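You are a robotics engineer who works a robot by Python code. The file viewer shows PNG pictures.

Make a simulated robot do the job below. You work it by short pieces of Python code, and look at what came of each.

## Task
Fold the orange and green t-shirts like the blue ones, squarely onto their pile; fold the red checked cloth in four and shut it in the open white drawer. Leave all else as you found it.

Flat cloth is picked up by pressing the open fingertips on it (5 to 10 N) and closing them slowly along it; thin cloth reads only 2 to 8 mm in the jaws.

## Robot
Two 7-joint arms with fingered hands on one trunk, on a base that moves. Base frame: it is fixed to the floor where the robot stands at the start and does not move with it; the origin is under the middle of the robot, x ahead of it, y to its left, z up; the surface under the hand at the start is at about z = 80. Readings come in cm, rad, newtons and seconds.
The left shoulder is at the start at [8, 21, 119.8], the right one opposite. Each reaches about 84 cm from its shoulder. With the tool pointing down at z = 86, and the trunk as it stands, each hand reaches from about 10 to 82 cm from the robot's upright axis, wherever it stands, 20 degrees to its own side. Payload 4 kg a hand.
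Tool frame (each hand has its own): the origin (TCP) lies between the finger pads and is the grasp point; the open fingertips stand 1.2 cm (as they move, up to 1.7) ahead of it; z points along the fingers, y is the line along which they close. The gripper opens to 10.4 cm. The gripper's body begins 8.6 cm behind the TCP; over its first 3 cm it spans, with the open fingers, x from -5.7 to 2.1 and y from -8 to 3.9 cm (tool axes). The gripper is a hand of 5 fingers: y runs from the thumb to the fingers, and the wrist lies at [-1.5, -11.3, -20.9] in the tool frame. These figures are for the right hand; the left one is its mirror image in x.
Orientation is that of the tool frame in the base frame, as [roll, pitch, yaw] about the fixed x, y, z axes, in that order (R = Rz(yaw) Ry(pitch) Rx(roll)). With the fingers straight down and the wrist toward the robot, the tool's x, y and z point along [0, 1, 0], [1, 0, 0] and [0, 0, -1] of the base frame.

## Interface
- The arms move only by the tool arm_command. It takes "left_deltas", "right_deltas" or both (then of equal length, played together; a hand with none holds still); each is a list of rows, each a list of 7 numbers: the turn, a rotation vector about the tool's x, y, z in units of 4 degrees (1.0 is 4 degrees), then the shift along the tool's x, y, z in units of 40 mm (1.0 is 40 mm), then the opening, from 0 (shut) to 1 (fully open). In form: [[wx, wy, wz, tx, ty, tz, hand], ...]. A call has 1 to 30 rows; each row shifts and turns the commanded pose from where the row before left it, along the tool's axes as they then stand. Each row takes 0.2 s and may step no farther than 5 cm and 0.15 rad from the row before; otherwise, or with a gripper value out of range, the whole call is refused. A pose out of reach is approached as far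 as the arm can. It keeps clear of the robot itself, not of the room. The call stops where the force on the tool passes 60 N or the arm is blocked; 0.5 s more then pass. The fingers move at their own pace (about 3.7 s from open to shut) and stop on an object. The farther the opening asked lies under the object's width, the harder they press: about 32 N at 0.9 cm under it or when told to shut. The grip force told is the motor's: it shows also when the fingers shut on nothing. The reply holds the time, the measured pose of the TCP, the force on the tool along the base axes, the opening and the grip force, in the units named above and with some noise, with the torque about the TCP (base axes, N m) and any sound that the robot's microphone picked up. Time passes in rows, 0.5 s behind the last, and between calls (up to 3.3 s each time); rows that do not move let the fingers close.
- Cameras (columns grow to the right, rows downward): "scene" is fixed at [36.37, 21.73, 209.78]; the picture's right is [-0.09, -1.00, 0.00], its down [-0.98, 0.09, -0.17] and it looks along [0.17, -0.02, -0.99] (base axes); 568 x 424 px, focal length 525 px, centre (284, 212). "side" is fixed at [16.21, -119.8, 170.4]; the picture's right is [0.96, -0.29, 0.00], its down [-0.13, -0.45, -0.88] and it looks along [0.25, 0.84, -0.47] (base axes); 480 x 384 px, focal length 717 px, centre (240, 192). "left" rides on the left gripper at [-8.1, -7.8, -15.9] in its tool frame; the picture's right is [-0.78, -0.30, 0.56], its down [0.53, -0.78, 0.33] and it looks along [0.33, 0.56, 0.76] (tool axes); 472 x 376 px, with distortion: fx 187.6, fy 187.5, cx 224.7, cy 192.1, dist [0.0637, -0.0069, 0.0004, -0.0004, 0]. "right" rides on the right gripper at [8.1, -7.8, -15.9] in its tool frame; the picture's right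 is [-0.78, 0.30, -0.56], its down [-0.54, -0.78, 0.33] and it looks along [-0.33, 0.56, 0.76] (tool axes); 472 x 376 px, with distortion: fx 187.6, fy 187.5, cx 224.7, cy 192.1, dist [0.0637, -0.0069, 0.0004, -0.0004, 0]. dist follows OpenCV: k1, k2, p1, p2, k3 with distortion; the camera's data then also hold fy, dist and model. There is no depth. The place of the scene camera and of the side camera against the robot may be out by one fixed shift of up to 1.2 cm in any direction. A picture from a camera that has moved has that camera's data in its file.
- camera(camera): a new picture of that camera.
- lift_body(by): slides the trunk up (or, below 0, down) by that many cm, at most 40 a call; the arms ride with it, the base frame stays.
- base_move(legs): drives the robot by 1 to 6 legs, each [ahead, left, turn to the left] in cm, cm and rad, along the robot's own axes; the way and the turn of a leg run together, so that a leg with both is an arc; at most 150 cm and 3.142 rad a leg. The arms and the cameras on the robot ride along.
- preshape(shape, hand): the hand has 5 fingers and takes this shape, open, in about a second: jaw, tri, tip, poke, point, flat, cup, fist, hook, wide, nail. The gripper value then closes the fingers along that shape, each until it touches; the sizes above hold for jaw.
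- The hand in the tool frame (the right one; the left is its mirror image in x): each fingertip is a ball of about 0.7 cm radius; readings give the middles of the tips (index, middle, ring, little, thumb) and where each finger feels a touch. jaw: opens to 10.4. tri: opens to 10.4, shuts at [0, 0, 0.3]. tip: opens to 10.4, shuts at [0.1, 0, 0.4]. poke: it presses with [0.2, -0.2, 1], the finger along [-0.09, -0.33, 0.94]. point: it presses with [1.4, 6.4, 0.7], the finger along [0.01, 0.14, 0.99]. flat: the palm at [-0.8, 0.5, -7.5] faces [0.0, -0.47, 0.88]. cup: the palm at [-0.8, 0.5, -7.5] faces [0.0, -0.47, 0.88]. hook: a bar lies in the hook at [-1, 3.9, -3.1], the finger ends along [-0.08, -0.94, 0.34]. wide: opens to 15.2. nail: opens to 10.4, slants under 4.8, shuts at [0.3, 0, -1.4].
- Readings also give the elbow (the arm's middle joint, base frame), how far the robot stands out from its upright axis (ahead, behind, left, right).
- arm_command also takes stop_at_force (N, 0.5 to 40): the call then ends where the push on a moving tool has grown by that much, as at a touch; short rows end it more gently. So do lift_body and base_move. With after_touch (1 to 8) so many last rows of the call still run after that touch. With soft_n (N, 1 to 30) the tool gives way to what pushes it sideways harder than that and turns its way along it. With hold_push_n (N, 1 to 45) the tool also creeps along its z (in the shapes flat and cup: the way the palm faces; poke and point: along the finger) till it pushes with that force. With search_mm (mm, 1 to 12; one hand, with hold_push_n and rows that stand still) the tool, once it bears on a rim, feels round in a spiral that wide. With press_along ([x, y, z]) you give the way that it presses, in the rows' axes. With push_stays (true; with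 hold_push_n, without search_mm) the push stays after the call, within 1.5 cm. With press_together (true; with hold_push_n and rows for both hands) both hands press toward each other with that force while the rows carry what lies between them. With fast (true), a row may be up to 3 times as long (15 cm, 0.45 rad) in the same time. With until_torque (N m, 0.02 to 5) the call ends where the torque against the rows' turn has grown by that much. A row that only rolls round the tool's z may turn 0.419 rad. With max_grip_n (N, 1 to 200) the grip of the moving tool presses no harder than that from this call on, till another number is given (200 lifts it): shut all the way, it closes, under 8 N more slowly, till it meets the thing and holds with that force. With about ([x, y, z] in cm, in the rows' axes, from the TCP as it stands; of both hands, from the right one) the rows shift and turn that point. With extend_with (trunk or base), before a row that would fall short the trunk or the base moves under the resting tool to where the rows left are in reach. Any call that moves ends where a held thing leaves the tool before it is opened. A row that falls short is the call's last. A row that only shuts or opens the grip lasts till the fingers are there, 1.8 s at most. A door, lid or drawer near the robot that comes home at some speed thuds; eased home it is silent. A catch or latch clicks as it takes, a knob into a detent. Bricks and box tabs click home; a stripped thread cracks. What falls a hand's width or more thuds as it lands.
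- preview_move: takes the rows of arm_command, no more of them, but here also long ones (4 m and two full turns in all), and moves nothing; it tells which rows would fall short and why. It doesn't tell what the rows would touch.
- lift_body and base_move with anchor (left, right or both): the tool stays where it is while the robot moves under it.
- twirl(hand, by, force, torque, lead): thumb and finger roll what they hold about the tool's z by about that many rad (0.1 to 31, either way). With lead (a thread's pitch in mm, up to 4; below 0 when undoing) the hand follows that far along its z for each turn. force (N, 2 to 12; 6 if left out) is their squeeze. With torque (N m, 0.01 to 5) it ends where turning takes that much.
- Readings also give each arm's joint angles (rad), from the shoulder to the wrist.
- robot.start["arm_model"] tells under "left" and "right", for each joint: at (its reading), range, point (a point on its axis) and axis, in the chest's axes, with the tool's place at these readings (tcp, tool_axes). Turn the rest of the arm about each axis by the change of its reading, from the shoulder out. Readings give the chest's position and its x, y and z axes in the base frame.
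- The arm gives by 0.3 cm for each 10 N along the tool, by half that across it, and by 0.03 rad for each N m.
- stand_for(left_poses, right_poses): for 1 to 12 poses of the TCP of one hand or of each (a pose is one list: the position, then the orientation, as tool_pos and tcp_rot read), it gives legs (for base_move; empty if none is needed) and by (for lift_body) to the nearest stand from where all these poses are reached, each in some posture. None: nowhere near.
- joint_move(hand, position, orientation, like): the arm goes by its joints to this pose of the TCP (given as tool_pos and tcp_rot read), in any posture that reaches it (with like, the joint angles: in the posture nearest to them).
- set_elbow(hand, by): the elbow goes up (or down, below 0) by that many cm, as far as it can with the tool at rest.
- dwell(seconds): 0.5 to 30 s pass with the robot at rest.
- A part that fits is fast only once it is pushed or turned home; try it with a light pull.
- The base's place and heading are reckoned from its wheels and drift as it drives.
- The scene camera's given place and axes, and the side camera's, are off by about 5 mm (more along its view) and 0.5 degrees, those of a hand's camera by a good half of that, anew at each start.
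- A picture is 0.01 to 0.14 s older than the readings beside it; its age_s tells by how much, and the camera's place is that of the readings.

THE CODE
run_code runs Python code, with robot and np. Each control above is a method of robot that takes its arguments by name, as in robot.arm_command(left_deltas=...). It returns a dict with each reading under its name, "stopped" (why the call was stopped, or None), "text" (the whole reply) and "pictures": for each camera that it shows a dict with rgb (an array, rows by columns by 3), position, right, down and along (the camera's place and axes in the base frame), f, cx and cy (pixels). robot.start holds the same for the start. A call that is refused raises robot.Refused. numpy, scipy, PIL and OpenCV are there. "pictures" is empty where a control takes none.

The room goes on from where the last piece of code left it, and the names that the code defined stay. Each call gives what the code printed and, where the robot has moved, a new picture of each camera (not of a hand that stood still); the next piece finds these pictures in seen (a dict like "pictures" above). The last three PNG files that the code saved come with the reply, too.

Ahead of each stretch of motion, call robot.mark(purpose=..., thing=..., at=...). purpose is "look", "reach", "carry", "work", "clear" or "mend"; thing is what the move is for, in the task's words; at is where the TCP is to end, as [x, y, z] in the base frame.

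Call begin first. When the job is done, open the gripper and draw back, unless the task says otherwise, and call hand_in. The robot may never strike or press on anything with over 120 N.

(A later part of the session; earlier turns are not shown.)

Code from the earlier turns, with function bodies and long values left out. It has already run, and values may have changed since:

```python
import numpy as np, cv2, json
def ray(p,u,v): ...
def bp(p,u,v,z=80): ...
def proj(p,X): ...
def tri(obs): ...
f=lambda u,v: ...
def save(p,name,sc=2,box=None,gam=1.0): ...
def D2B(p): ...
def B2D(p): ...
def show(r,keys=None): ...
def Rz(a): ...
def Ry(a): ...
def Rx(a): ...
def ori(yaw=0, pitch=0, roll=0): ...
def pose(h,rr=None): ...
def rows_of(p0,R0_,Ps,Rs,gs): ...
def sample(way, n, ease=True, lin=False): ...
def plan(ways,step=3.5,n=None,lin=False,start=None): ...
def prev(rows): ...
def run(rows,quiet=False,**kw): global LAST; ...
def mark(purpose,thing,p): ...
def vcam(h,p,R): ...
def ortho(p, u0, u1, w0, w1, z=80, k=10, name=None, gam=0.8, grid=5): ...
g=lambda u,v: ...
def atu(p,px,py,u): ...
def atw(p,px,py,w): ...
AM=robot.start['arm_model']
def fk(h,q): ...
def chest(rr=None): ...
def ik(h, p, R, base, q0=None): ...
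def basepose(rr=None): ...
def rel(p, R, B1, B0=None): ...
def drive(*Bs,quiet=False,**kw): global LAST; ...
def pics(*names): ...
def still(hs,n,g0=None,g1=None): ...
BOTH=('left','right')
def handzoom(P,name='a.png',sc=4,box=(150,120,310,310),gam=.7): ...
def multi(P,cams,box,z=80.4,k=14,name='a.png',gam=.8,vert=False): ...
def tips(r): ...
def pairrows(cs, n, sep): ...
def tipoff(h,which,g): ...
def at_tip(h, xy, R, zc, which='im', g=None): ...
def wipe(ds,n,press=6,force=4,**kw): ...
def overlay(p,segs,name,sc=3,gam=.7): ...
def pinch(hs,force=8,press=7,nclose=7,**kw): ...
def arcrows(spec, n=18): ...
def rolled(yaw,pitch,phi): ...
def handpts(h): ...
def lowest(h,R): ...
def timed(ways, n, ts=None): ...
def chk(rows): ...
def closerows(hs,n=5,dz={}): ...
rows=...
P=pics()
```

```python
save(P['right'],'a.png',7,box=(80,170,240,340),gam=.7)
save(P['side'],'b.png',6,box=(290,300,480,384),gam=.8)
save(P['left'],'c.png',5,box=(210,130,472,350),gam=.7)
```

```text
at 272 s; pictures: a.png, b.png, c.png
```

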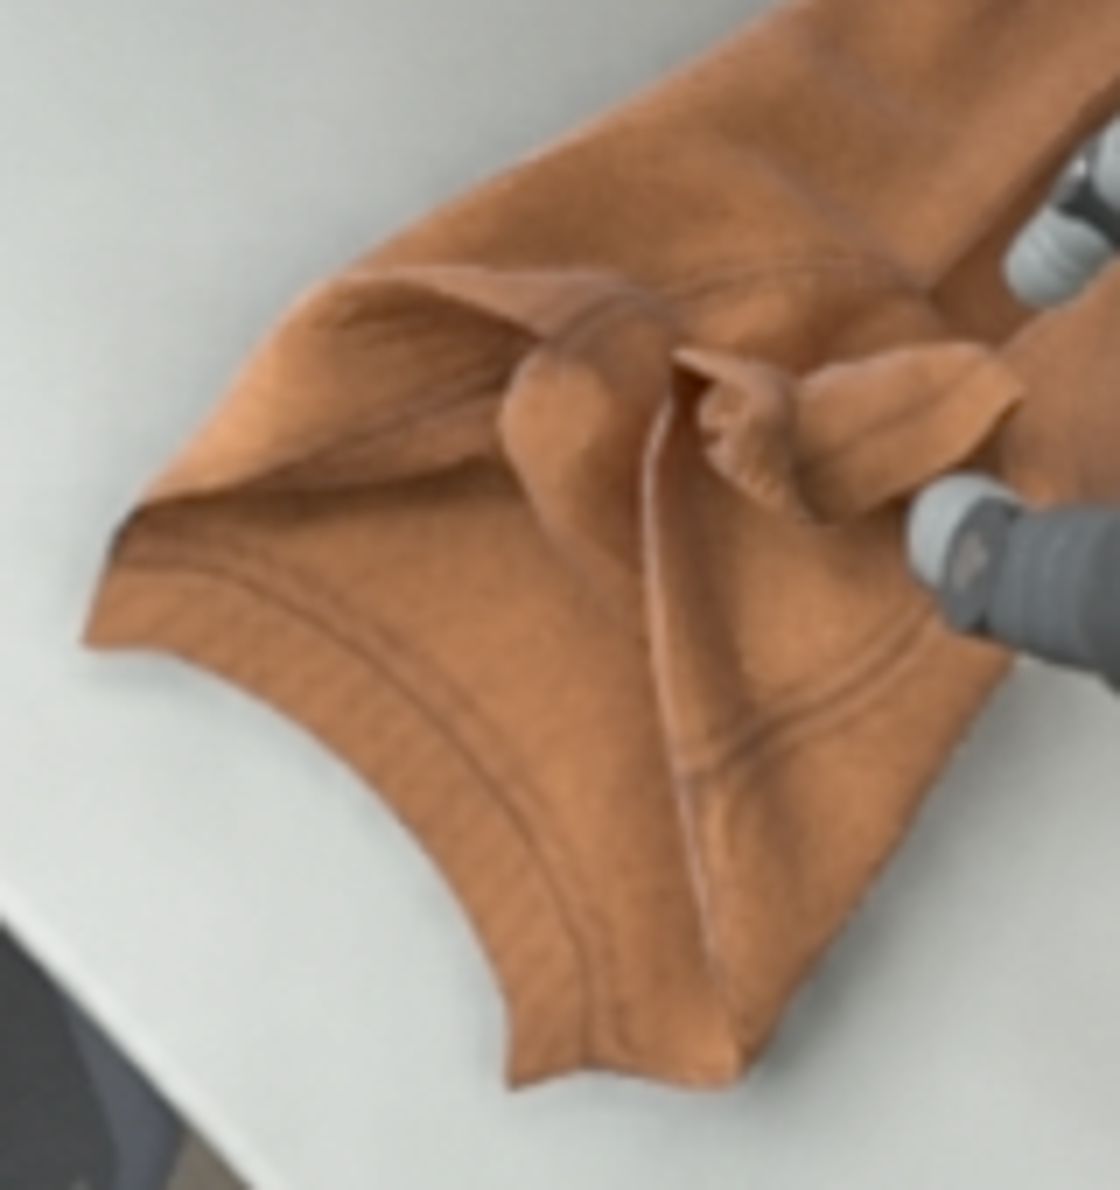

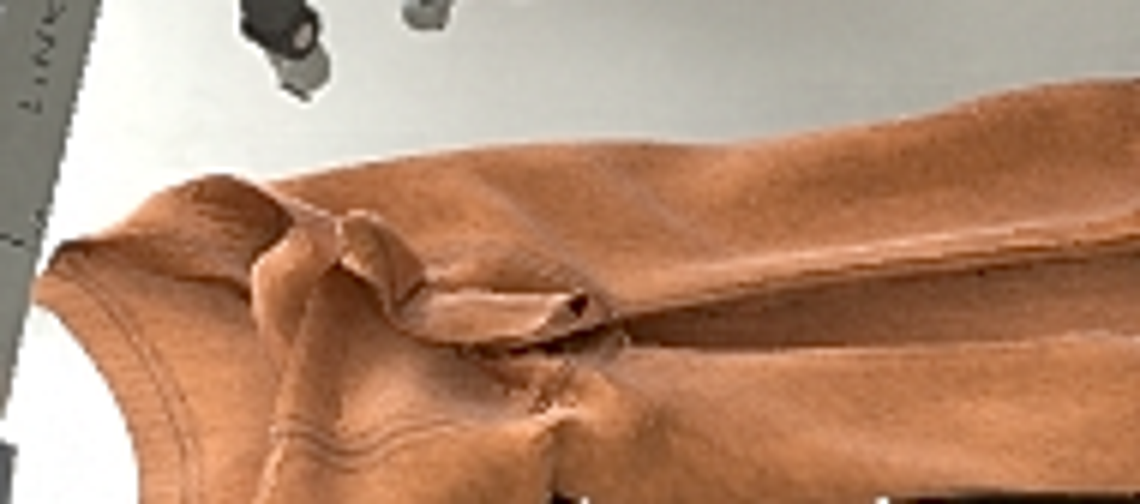

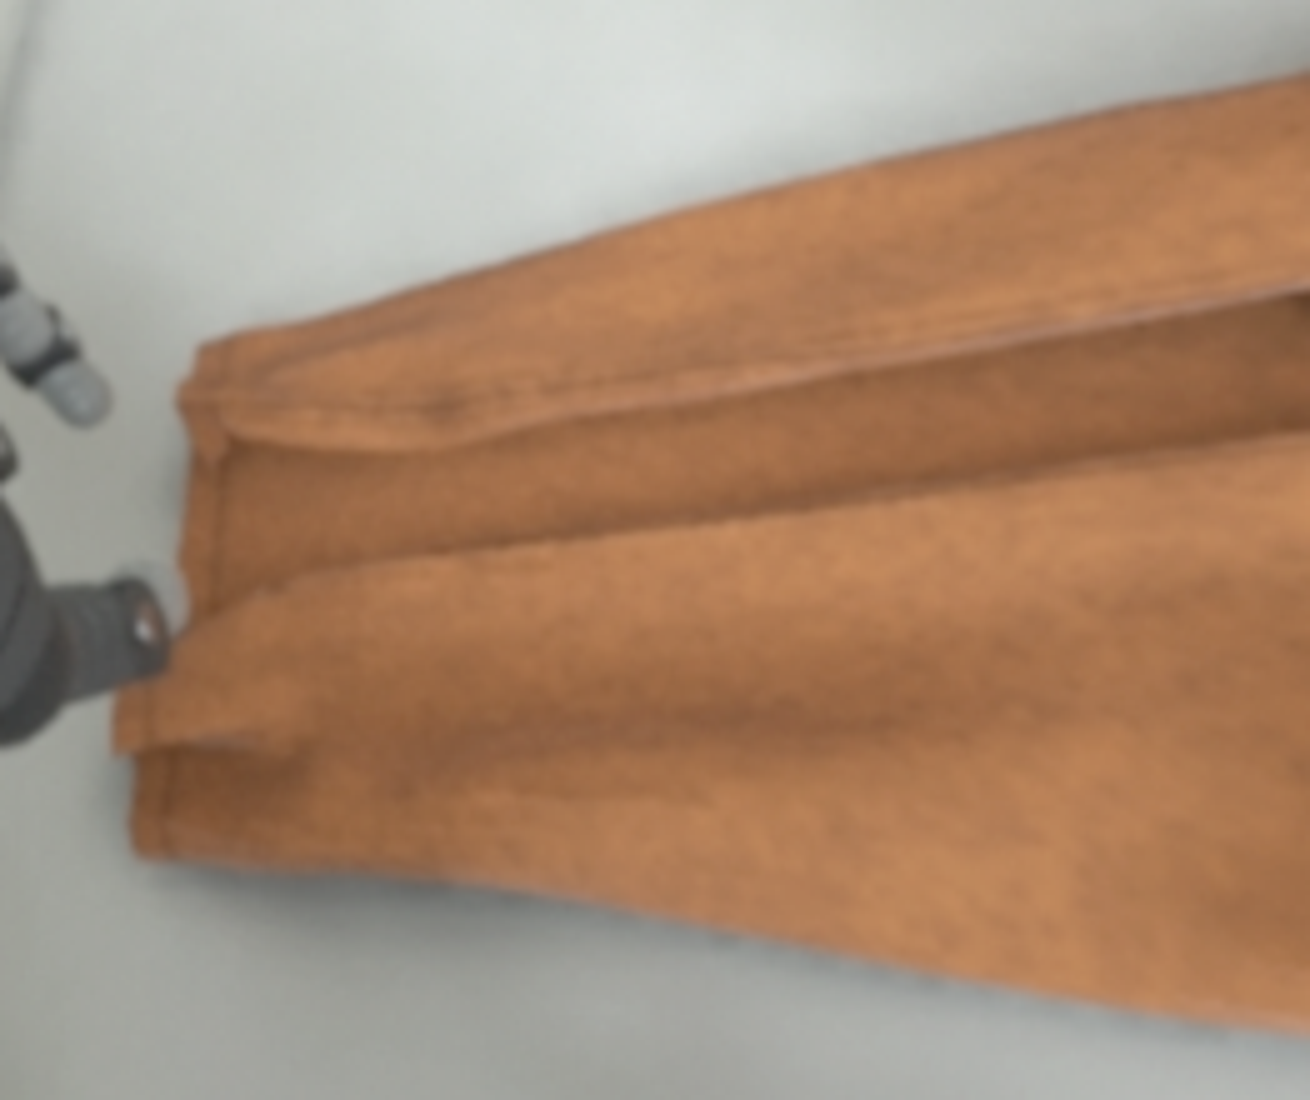

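```python
rows=timed({'left':[((92.6,-23.2,87),ori(-84,5),0.7),((92,-23.7,83.2),ori(-88,2),0.85)],
            'right':[((62.3,-22.9,88),ori(68,3),0.65),((61.6,-22.9,82.4),ori(88,2),0.75)]},13,ts=[.65,1])
chk(rows);prev(rows)
for h in BOTH: print(np.round(AM[h]['range'],2).tolist())
for B in [(35,-23.3,0,119.8),(30,-23.3,0,119.8),(27,-23.3,0,119.8),(30,-23.3,0,113)]:
    print(B)
    for p,R in [((102,-29,81.3),ori(12,2,14)),((82,-29,100),ori(12,20,14)),((60,-29,84),ori(12,30,14)),((60,-29,84),ori(12,45,14))]:
        q,e,pts=ik('right',p,R,B,q0=[0.3,0.3,-1.1,1.8,0,-1.2,0.3]);print('  ',p,round(e,2),np.round(q,2),np.round(pts[3],1))
```

```text
left 13 max rot 0.03810404258419536 max step 0.9790805080712748
right 13 max rot 0.10296543712507662 max step 1.483055482139794
every row is in reach
left fingertips at the last pose, as now bent (base frame): [[89.1, -34.6, 82.9], [90.2, -31.9, 87.9], [91.8, -31.6, 88.7], [93.0, -31.6, 89.4], [89.4, -30.0, 82.8]]
right fingertips at the last pose, as now bent (base frame): [[59.4, -26.6, 82.0], [60.0, -29.5, 87.2], [61.5, -30.0, 88.0], [62.6, -30.3, 88.7], [58.9, -31.1, 82.1]]
[[-1.87, 1.87], [-1.15, 2.16], [-2.57, 2.57], [0.03, 2.57], [-2.86, 2.86], [-2.01, 2.01], [-3.0, 3.0]]
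[[-1.87, 1.87], [-1.15, 2.16], [-2.57, 2.57], [0.03, 2.57], [-2.86, 2.86], [-2.01, 2.01], [-3.0, 3.0]]
(35, -23.3, 0, 119.8)
   (102, -29, 81.3) 0.0 [ 0.16  0.84 -0.69  0.87  0.63 -0.88  0.17] [ 63.7 -49.   98.7]
   (82, -29, 100) 0.0 [ 0.51  0.4  -0.83  2.17  0.28 -1.38  0.39] [ 51.2 -50.7  91.6]
   (60, -29, 84) 0.0 [-0.21 -1.06 -0.23  2.16 -0.15  0.07  0.15] [ 16.4 -50.6 106.8]
   (60, -29, 84) 0.0 [-0.21 -1.04 -0.2   1.96 -0.14  0.51  0.12] [ 16.6 -50.4 106.3]
(30, -23.3, 0, 119.8)
   (102, -29, 81.3) 0.01 [ 0.01  1.03 -0.56  0.47  0.74 -0.76 -0.02] [ 62.6 -45.7 102.9]
   (82, -29, 100) 0.0 [ 0.46  0.53 -0.78  1.99  0.35 -1.3   0.4 ] [ 49.7 -51.8  93.2]
   (60, -29, 84) 0.0 [-0.27 -0.85 -0.16  2.15 -0.06 -0.12  0.15] [ 14.9 -51.  101.5]
   (60, -29, 84) 0.0 [-0.23 -0.88 -0.15  1.96 -0.18  0.36  0.21] [ 14.1 -50.2 102.1]
(27, -23.3, 0, 119.8)
   (102, -29, 81.3) 0.33 [-0.1   1.22 -0.36  0.05  0.78 -0.63 -0.27] [ 62.3 -42.2 107.8]
   (82, -29, 100) 0.0 [ 0.43  0.6  -0.76  1.87  0.39 -1.25  0.4 ] [ 48.7 -52.2  94.3]
   (60, -29, 84) 0.0 [-0.28 -0.73 -0.12  2.12  0.06 -0.21  0.07] [ 14.2 -50.6  98.7]
   (60, -29, 84) 0.0 [-0.26 -0.78 -0.12  1.95 -0.19  0.27  0.27] [ 13.2 -50.3  99.7]
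(30, -23.3, 0, 113)
   (102, -29, 81.3) 0.0 [ 0.06  1.07 -0.58  0.65  0.68 -0.94  0.09] [ 63.2 -47.   97.1]
   (82, -29, 100) 0.0 [ 0.36  0.75 -0.66  2.    0.45 -1.51  0.49] [ 55.6 -52.3  90.1]
   (60, -29, 84) 0.0 [-0.21 -0.89 -0.23  2.38 -0.03 -0.31  0.07] [ 13.8 -50.   95.7]
   (60, -29, 84) 0.0 [-0.25 -0.97 -0.18  2.21 -0.17  0.2   0.18] [ 12.8 -51.1  97.6]
at 272 s; pictures: scene, side
```

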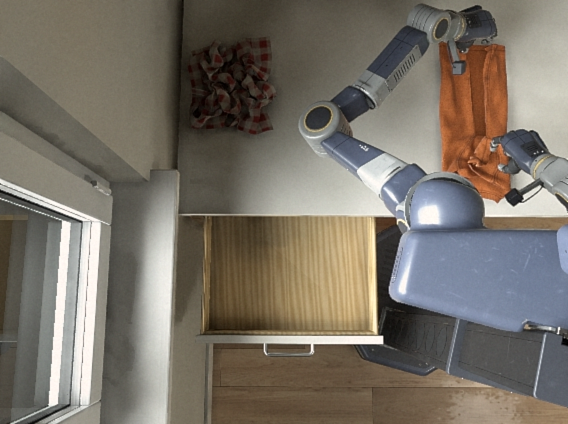

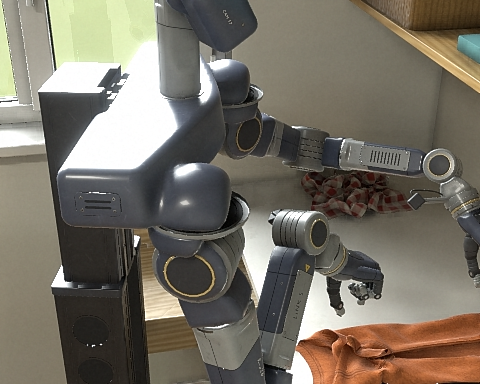

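```python
mark('reach','orange t-shirt',(92,-23.7,83.2))
run(rows,quiet=True)
mark('work','orange t-shirt',(96,-23.7,81.8))
rr=wipe({'left':(4.0,0),'right':(0,0)},8,press=7,force=7);tips(rr)
P=pics()
multi(P,['scene','right','left'],(55,108,-42,-8),z=80.8,k=14,name='a.png')
save(P['side'],'b.png',5,box=(280,280,480,384),gam=.8)
handzoom(P,'c.png',2,box=(0,0,472,376))
```

```text
stopped None t 278.6 base [33.15, -22.05, -0.351] chest [33.02, -22.22, 119.8] out [67.0, 27.0, 42.0, 30.0]
left D [ 95.88 -23.95  81.52] rot [3.114, 0.002, -0.056] F [-3.6, -0.1, 6.1] w 8.17 gf 1.3 elb [ 73.6    6.68 105.9 ] q [0.466, 1.103, -1.347, 0.84, 1.682, -1.051, -1.122]
right D [ 61.59 -22.91  81.35] rot [3.11, 0.003, 3.012] F [0.4, 1.5, 6.9] w 7.77 gf 0.1 elb [ 36.05 -42.64  89.8 ] q [0.55, 0.038, -1.079, 1.902, 0.674, -1.651, -1.114]
['left_fingertips: [[-0.13, 4.47, 0.55], [0.9, -0.28, -5.38], [2.47, -0.58, -6.05], [3.66, -0.7, -6.63], [-0.27, -4.78, 0.36]]', 'right_fingertips: [[0.03, 4.57, 0.38], [-0.88, -0.4, -4.79], [-2.54, -0.7, -5.55], [-3.62, -0.79, -6.27], [0.05, -4.69, 0.37]]']
at 279 s; pictures: scene, right, left, side, a.png, b.png, c.png
```

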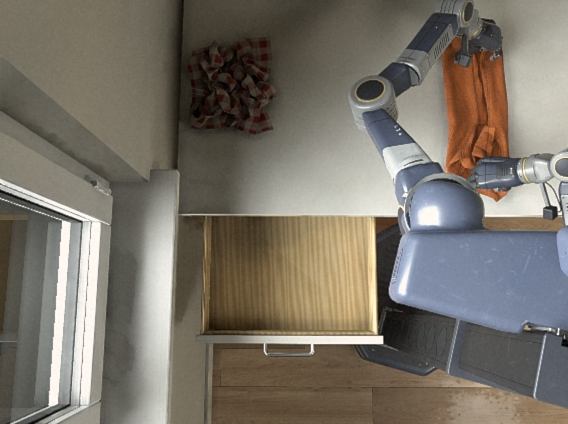

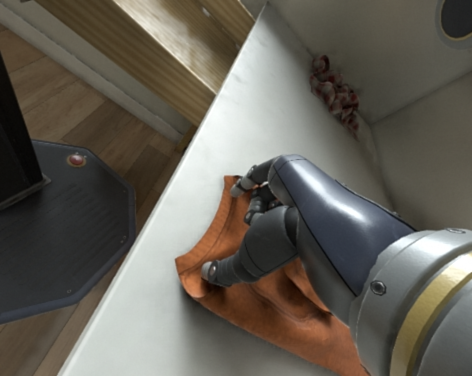

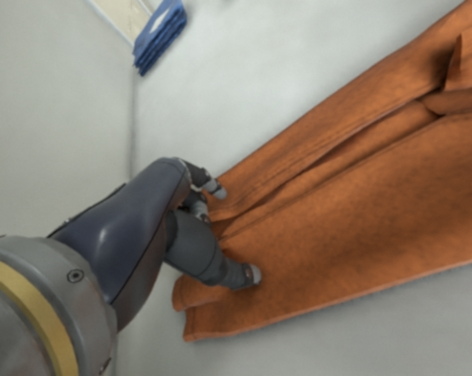

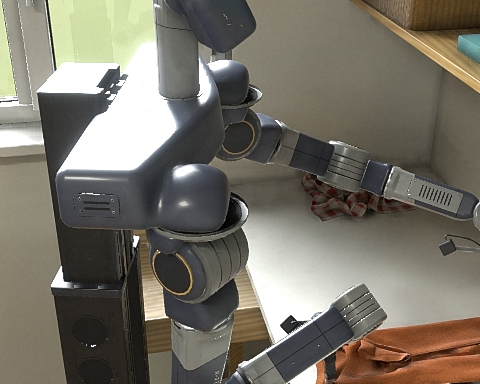

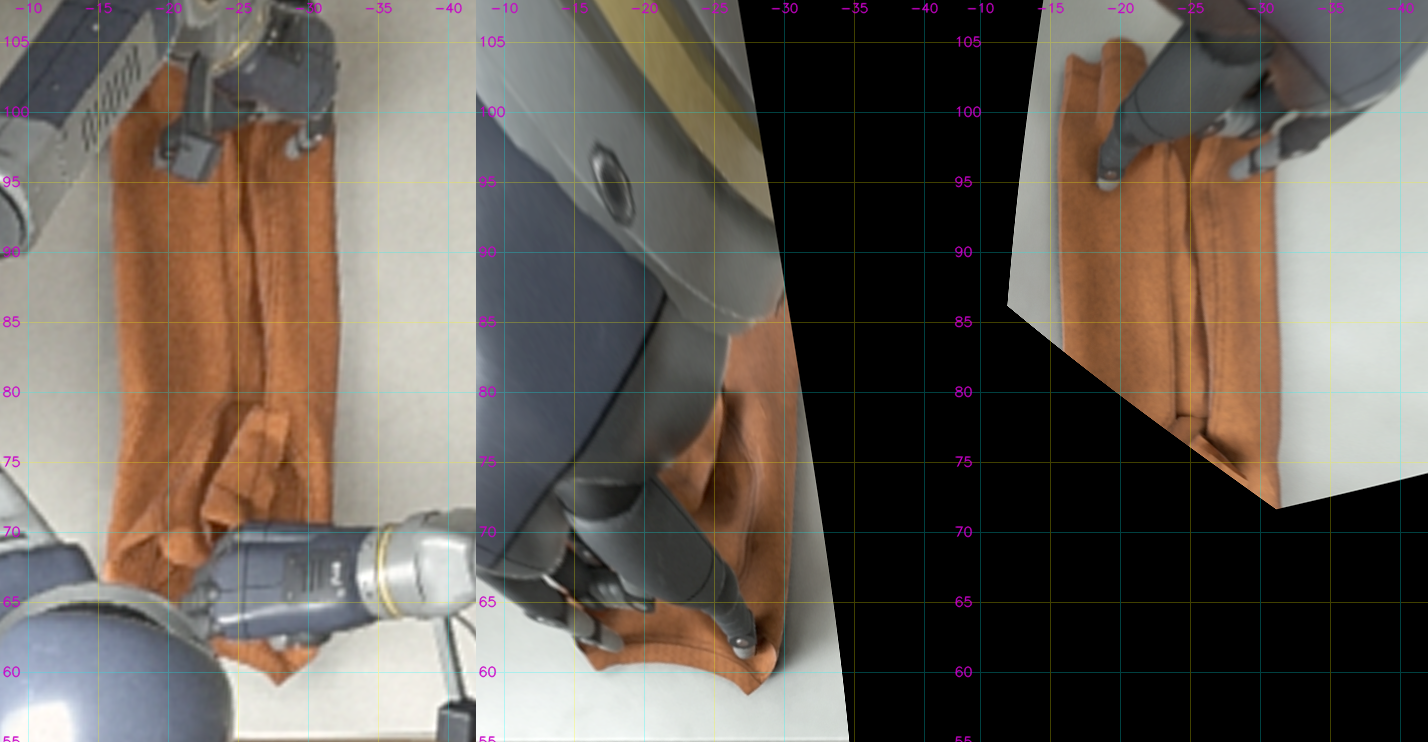

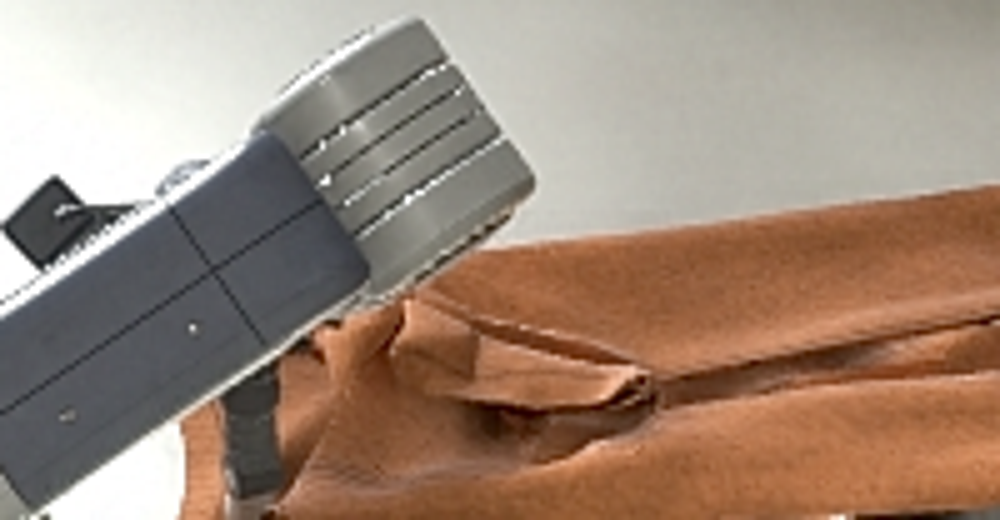

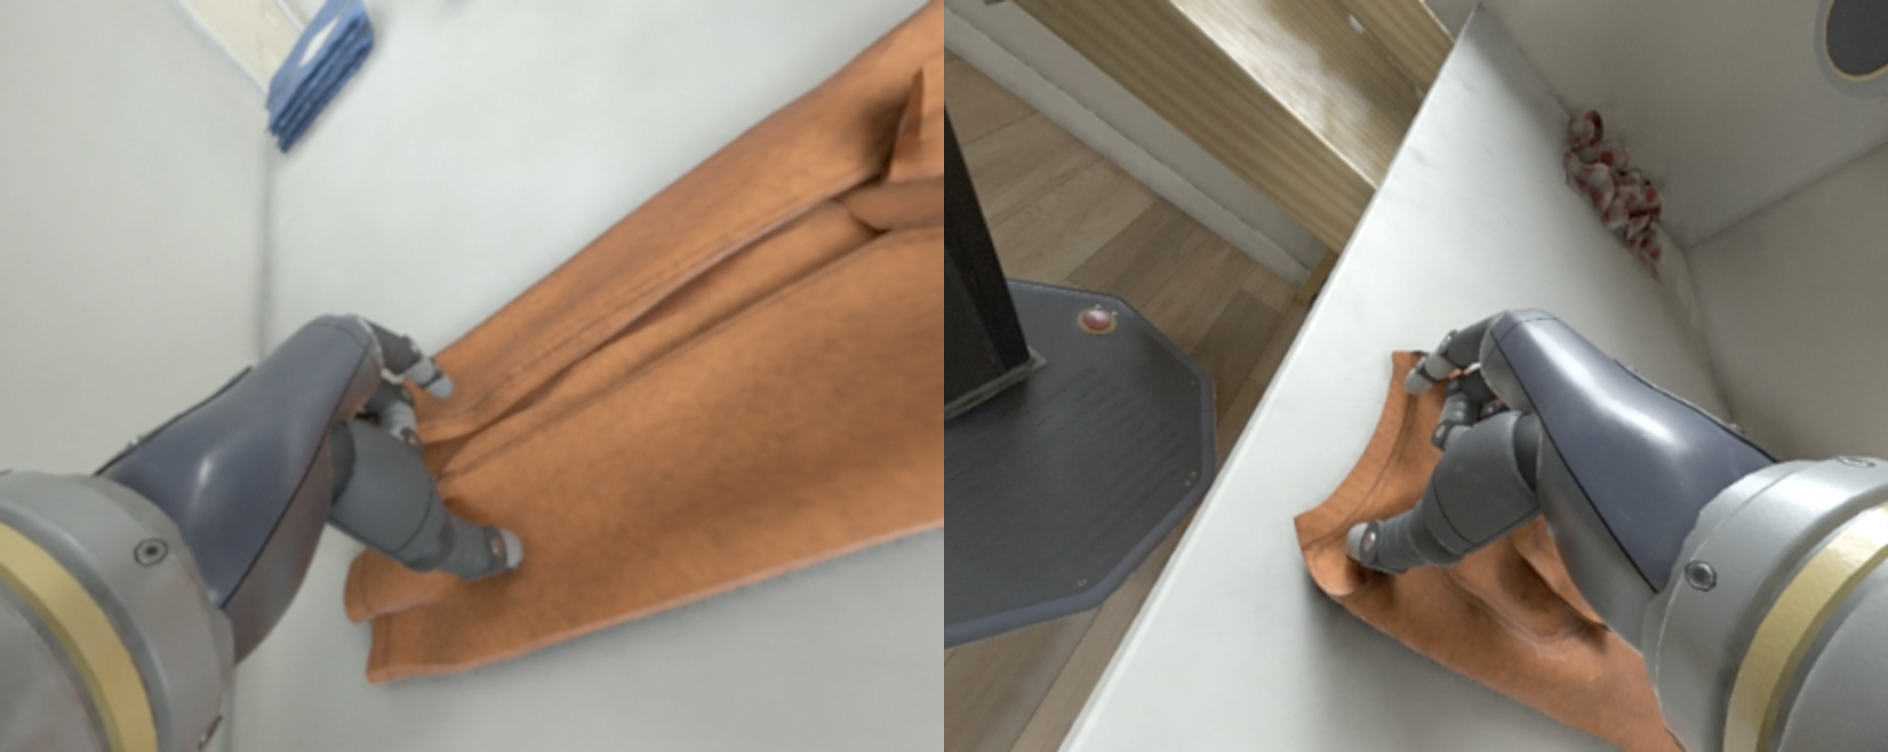

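```python
p,R=pose('left');t=R.T@np.array([-0.6,0.3,0.])/4/5
rows={'left':[[0,0,0,*map(float,t),float(g)] for g in np.linspace(.85,1,6)[1:]],'right':[[0,0,0,0,0,0,.75]]*5}
rr=run(rows,hold_push_n=7,quiet=True)
mark('reach','orange t-shirt',(97,-17,90))
rows=timed({'left':[((95.3,-23.6,85.5),ori(-86,2),1.0),((94,-17,91),ori(-55,2,-6),0.7)],
            'right':[((61.6,-22.9,85.5),ori(86,2),0.75),((68,-29,92),ori(55,2,6),0.55)]},11,ts=[.3,1])
chk(rows);run(rows)
P=pics()
multi(P,['scene','right','left'],(55,108,-42,-8),z=80.8,k=14,name='a.png')
save(P['side'],'b.png',5,box=(280,280,480,384),gam=.8)
handzoom(P,'c.png',2,box=(0,0,472,376))
```

```text
left 11 max rot 0.07817827864559392 max step 1.5919603439116559
right 11 max rot 0.07817827864559394 max step 2.1091503804870912
stopped None t 283.2 base [33.15, -22.05, -0.351] chest [33.17, -22.24, 119.78] out [63.0, 27.0, 51.0, 33.0]
left D [ 93.99 -16.91  90.91] rot [3.103, 0.108, 0.507] F [-1.1, -1.0, 0.1] w 7.86 gf 0.0 elb [ 69.39  17.03 108.5 ] q [0.878, 1.192, -1.435, 1.415, 1.433, -0.991, -0.244]
right D [ 67.97 -29.07  91.74] rot [3.105, -0.108, 2.437] F [0.3, 1.2, -0.8] w 5.75 gf 0.1 elb [ 43.39 -48.97  91.4 ] q [0.475, 0.374, -0.859, 2.051, 0.826, -1.71, -0.396]
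at 283 s; pictures: scene, right, left, side, a.png, b.png, c.png
```

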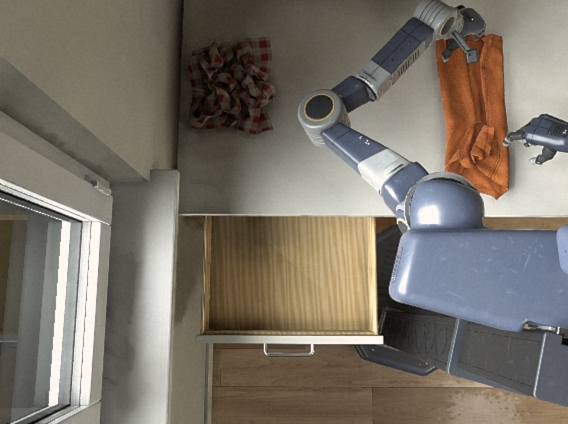

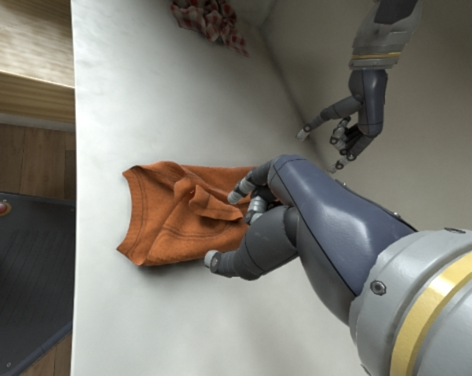

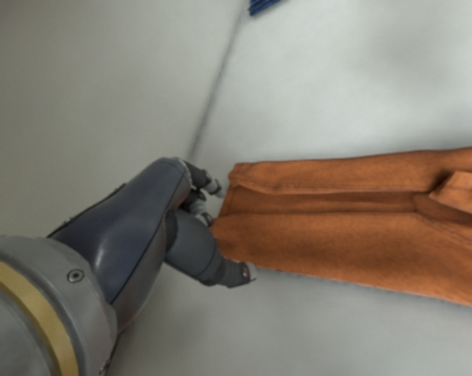

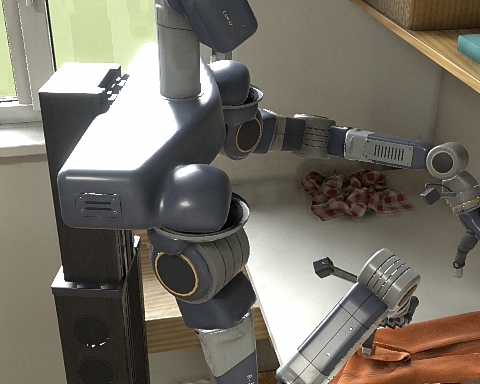

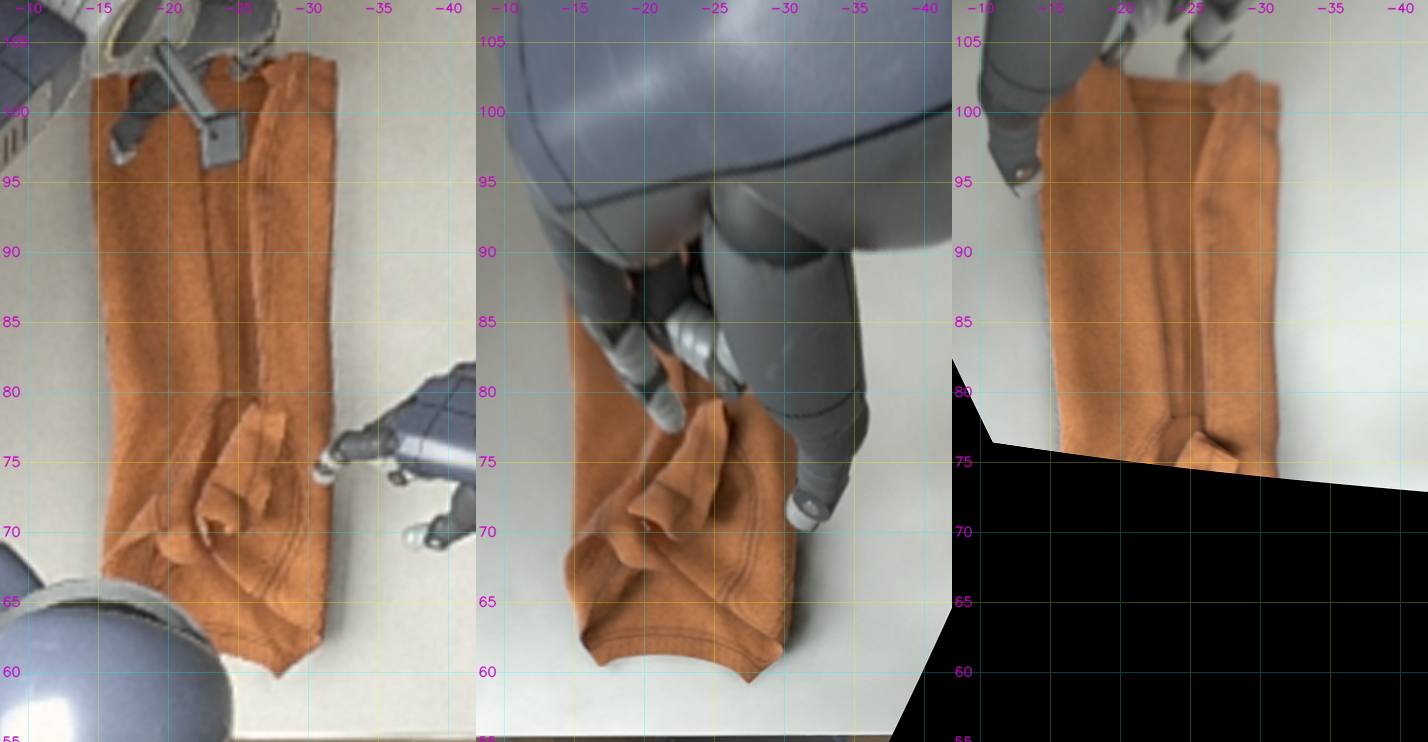

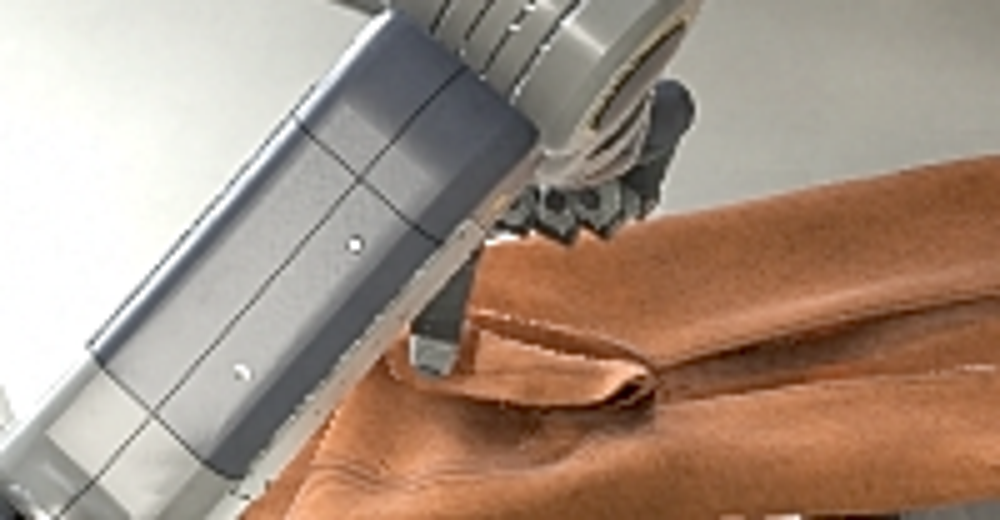

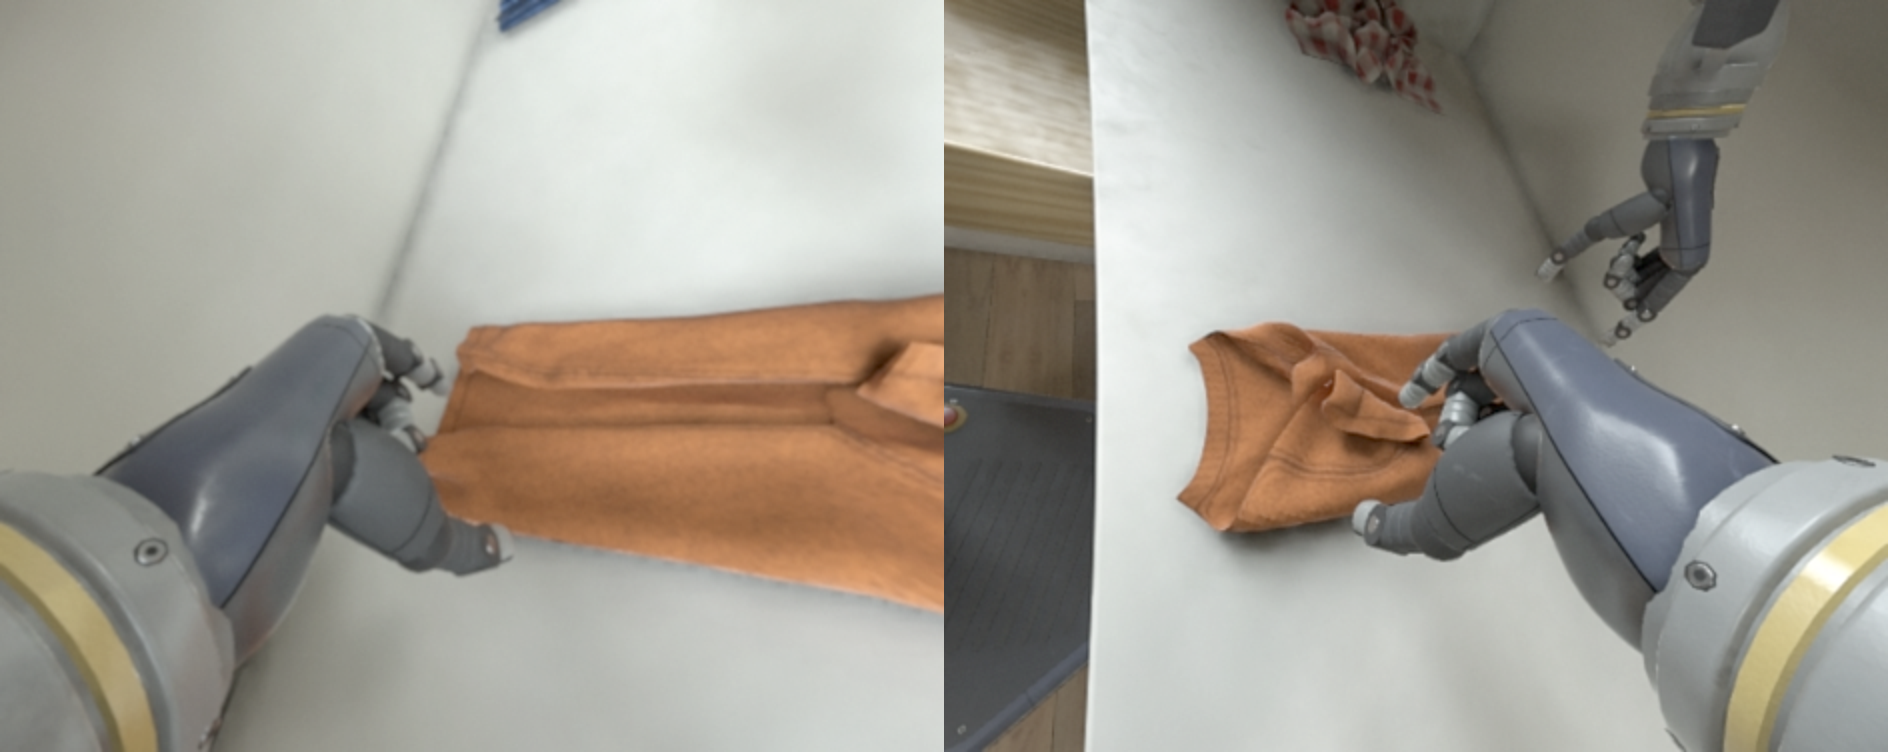

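```python
mark('reach','orange t-shirt',(101,-23,84.5))
drive((32,-23.2,0),quiet=True);print(basepose())
RL=ori(-12,-4,-14);RR=ori(12,-4,14)
pl=np.array([101.6,-17.0,84.6]);pr=np.array([100.7,-29.2,84.6])
print('cams',pl+RL@[-8.1,-7.8,-15.9],pr+RR@[8.1,-7.8,-15.9])
rows=timed({'left':[((99,-13.5,89),ori(-18,0,-12),.42),(pl,RL,.35)],'right':[((92,-31,91),ori(22,0,12),.4),(pr,RR,.35)]},16,ts=[.68,1])
chk(rows);prev(rows)
```

```text
[ 31.71 -23.64  -0.06]
cams [ 94.34 -19.56 102.49] [ 93.44 -26.64 102.49]
left 16 max rot 0.04009389865440801 max step 1.4668430061599562
right 16 max rot 0.08187571866759863 max step 3.1110704784922727
every row is in reach
left fingertips at the last pose, as now bent (base frame): [[103.6, -28.0, 83.8], [100.1, -24.6, 89.0], [100.3, -22.9, 89.3], [100.6, -21.6, 89.7], [95.2, -25.3, 84.5]]
right fingertips at the last pose, as now bent (base frame): [[101.0, -38.2, 84.0], [97.6, -40.7, 89.0], [97.5, -42.5, 89.4], [97.5, -43.8, 89.8], [93.9, -39.1, 84.6]]
at 285 s; pictures: scene, right, left, side
```

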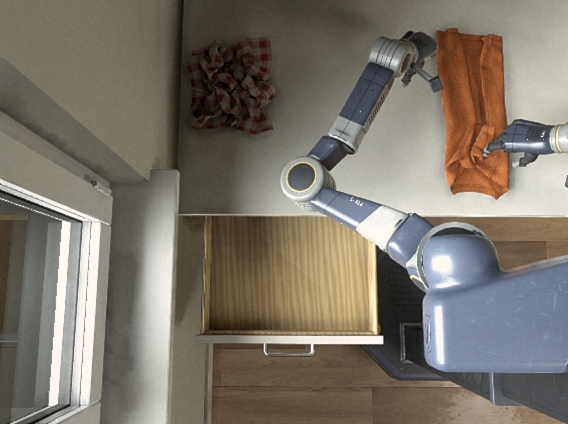

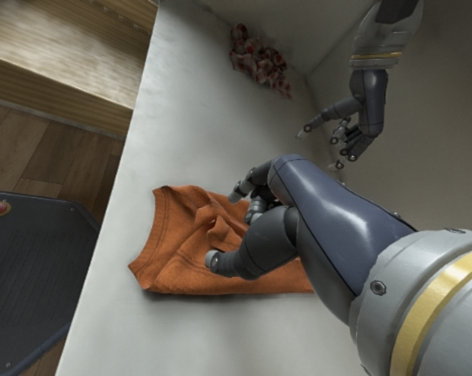

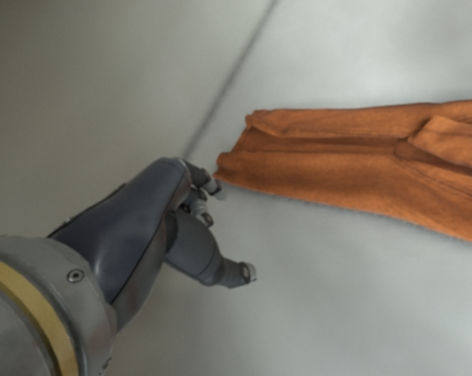

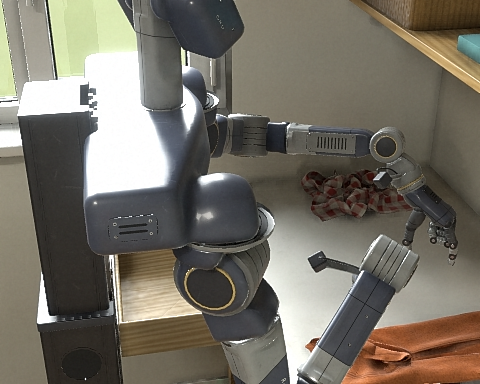

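```python
P1=pics();multi(P1,['scene','left'],(55,108,-42,-8),z=80.8,k=14,name='c.png')
run(rows)
P=pics()
multi(P,['left','right'],(90,110,-38,-8),z=80.6,k=24,name='a.png')
handzoom(P,'b.png',4,box=(130,120,340,310))
```

```text
stopped None t 289.0 base [29.29, -26.58, -0.097] chest [29.82, -26.4, 119.78] out [75.0, 27.0, 36.0, 31.0]
left D [101.65 -16.95  84.49] rot [-3.07, 0.238, 1.282] F [-0.1, -1.1, 0.4] w 3.78 gf 0.1 elb [ 66.76   5.72 109.2 ] q [0.23, 1.222, -1.365, 0.674, 1.278, -0.808, 0.279]
right D [100.75 -29.22  84.52] rot [-3.07, -0.244, 1.67] F [0.0, -0.1, -0.8] w 3.76 gf 0.1 elb [ 63.72 -47.21 102.  ] q [0.066, 0.993, -0.569, 0.723, 0.642, -1.028, 0.127]
at 289 s; pictures: scene, right, left, side, c.png, a.png, b.png
```

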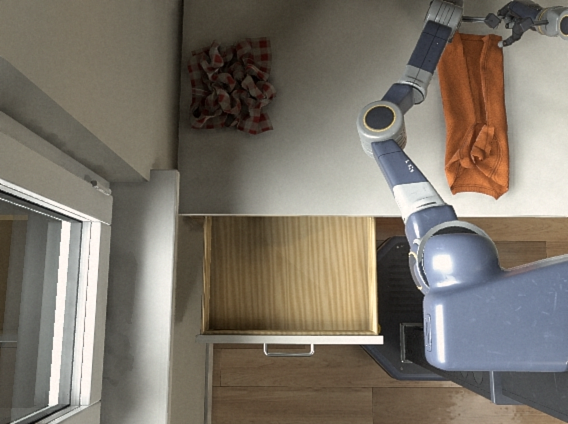

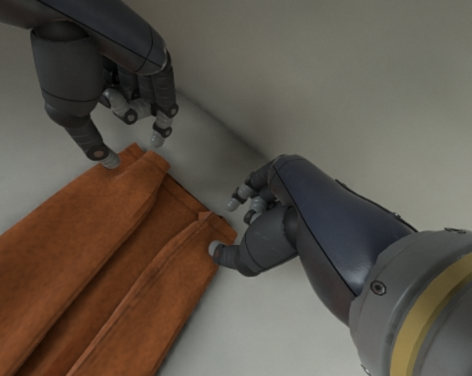

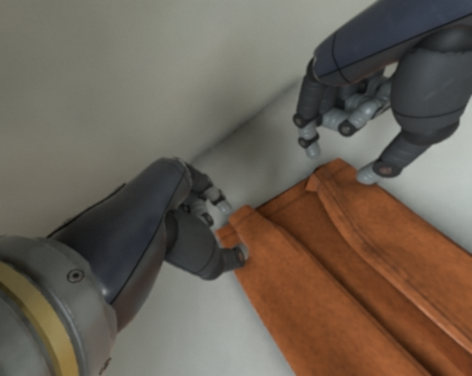

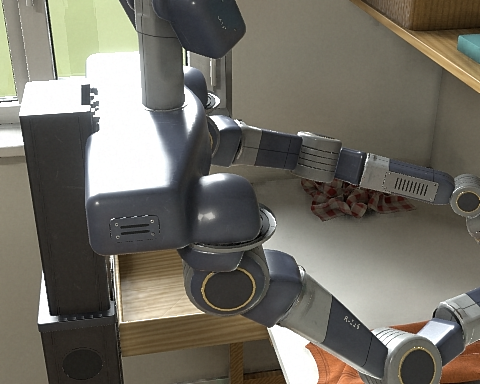

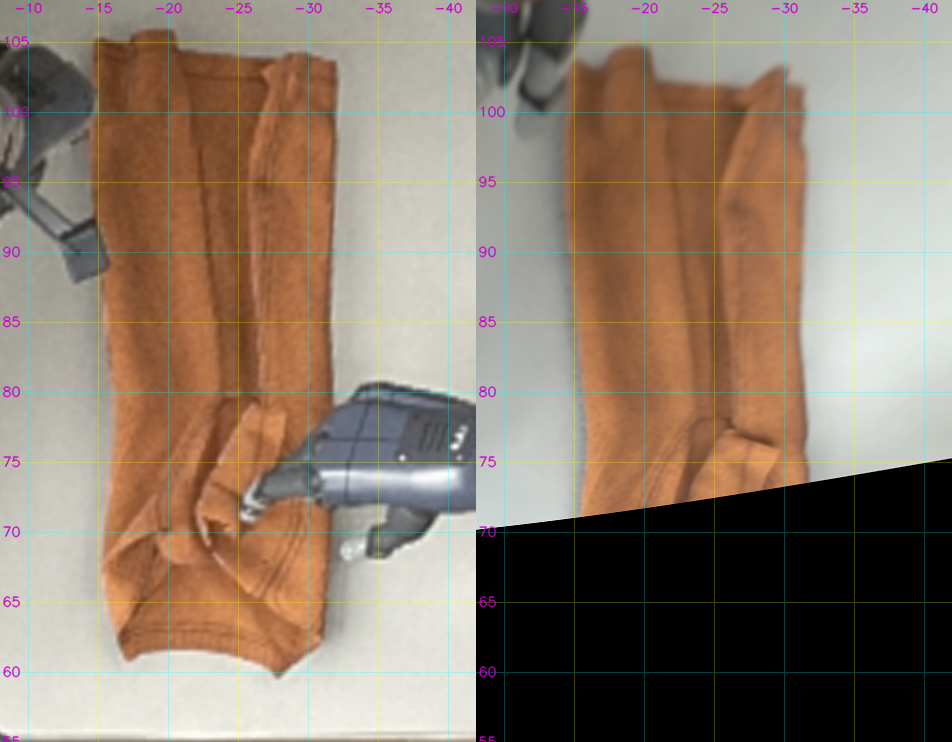

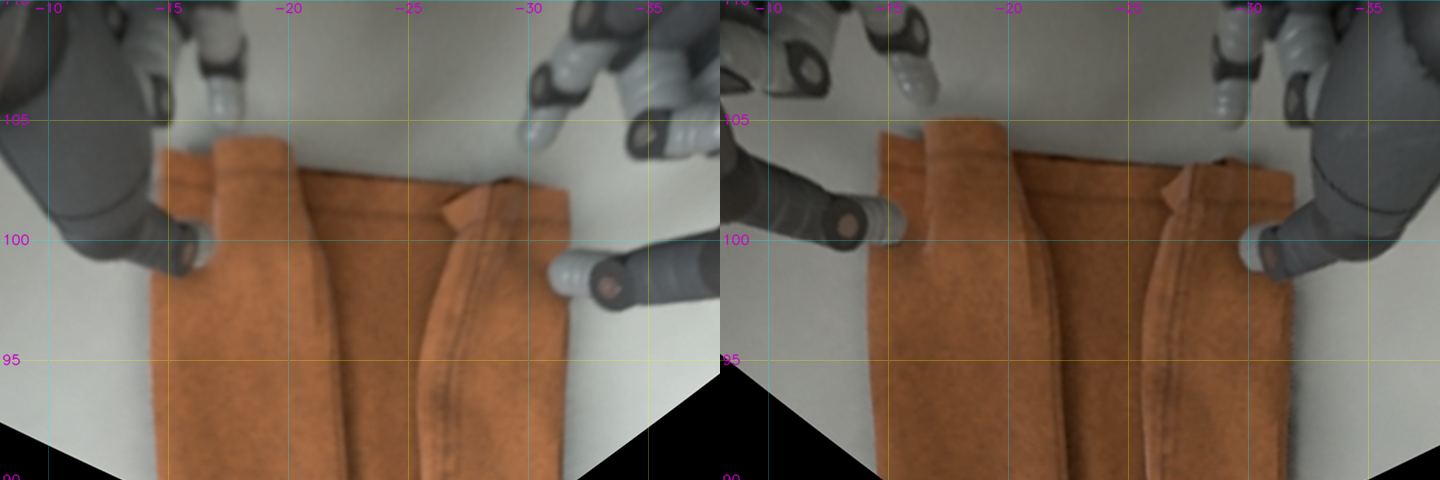

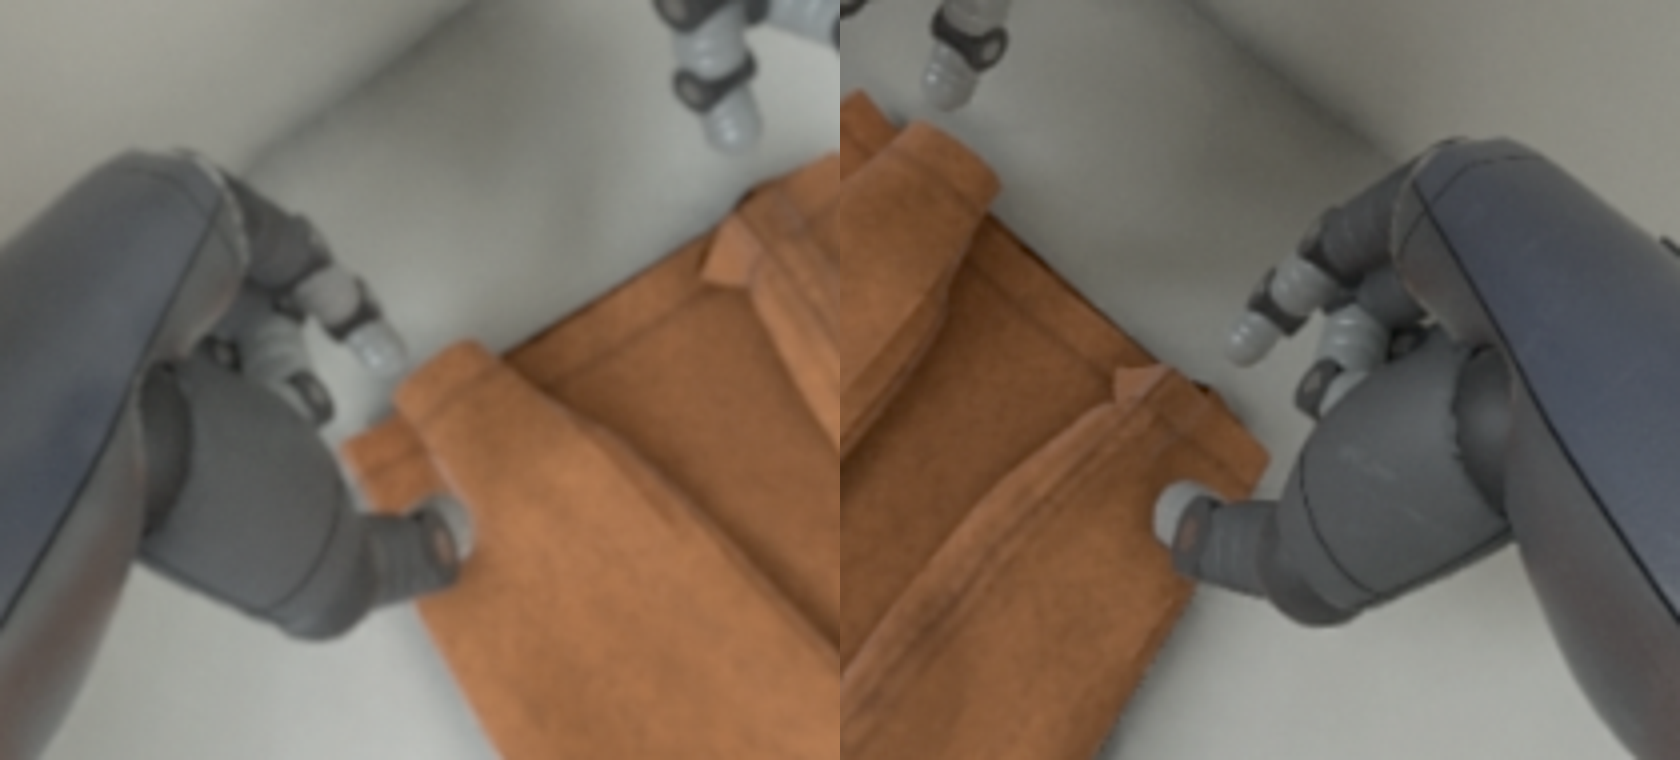

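```python
RL=ori(-12,-4,-14);RR=ori(4,-4,14)
mark('reach','orange t-shirt',(102,-23,81.4))
rows=timed({'left':[((102.5,-16.1,82.5),RL,.35)],'right':[((101.4,-29.9,82.5),RR,.35)]},4)
run(rows,quiet=True)
rr=pinch(BOTH,force=7,press=7,nclose=7)
P=pics()
handzoom(P,'b.png',4,box=(130,120,340,310))
```

```text
stopped None t 295.0 base [29.29, -26.58, -0.097] chest [29.54, -26.38, 119.79] out [76.0, 27.0, 34.0, 30.0]
left D [102.26 -16.47  81.17] rot [-3.073, 0.249, 1.282] F [-1.5, 0.4, 7.8] w 1.28 gf 10.0 elb [ 66.64   3.8  107.7 ] q [0.161, 1.173, -1.306, 0.51, 1.326, -0.744, 0.133]
right D [101.25 -29.49  81.09] rot [-3.071, -0.247, 1.524] F [-2.1, -0.8, 7.2] w 1.2 gf 10.1 elb [ 63.14 -46.46 101.1 ] q [0.035, 0.956, -0.572, 0.658, 0.539, -0.918, 0.295]
['left_fingertips: [[-0.09, 0.74, 0.23], [0.79, -0.17, -5.8], [2.43, -0.58, -6.44], [3.79, -0.6, -7.02], [-0.2, -0.8, 0.17]]', 'right_fingertips: [[0.06, 0.78, 0.32], [-0.79, -0.22, -5.92], [-2.49, -0.46, -6.66], [-3.73, -0.62, -6.99], [0.18, -0.95, 0.08]]']
at 295 s; pictures: scene, right, left, side, b.png
```

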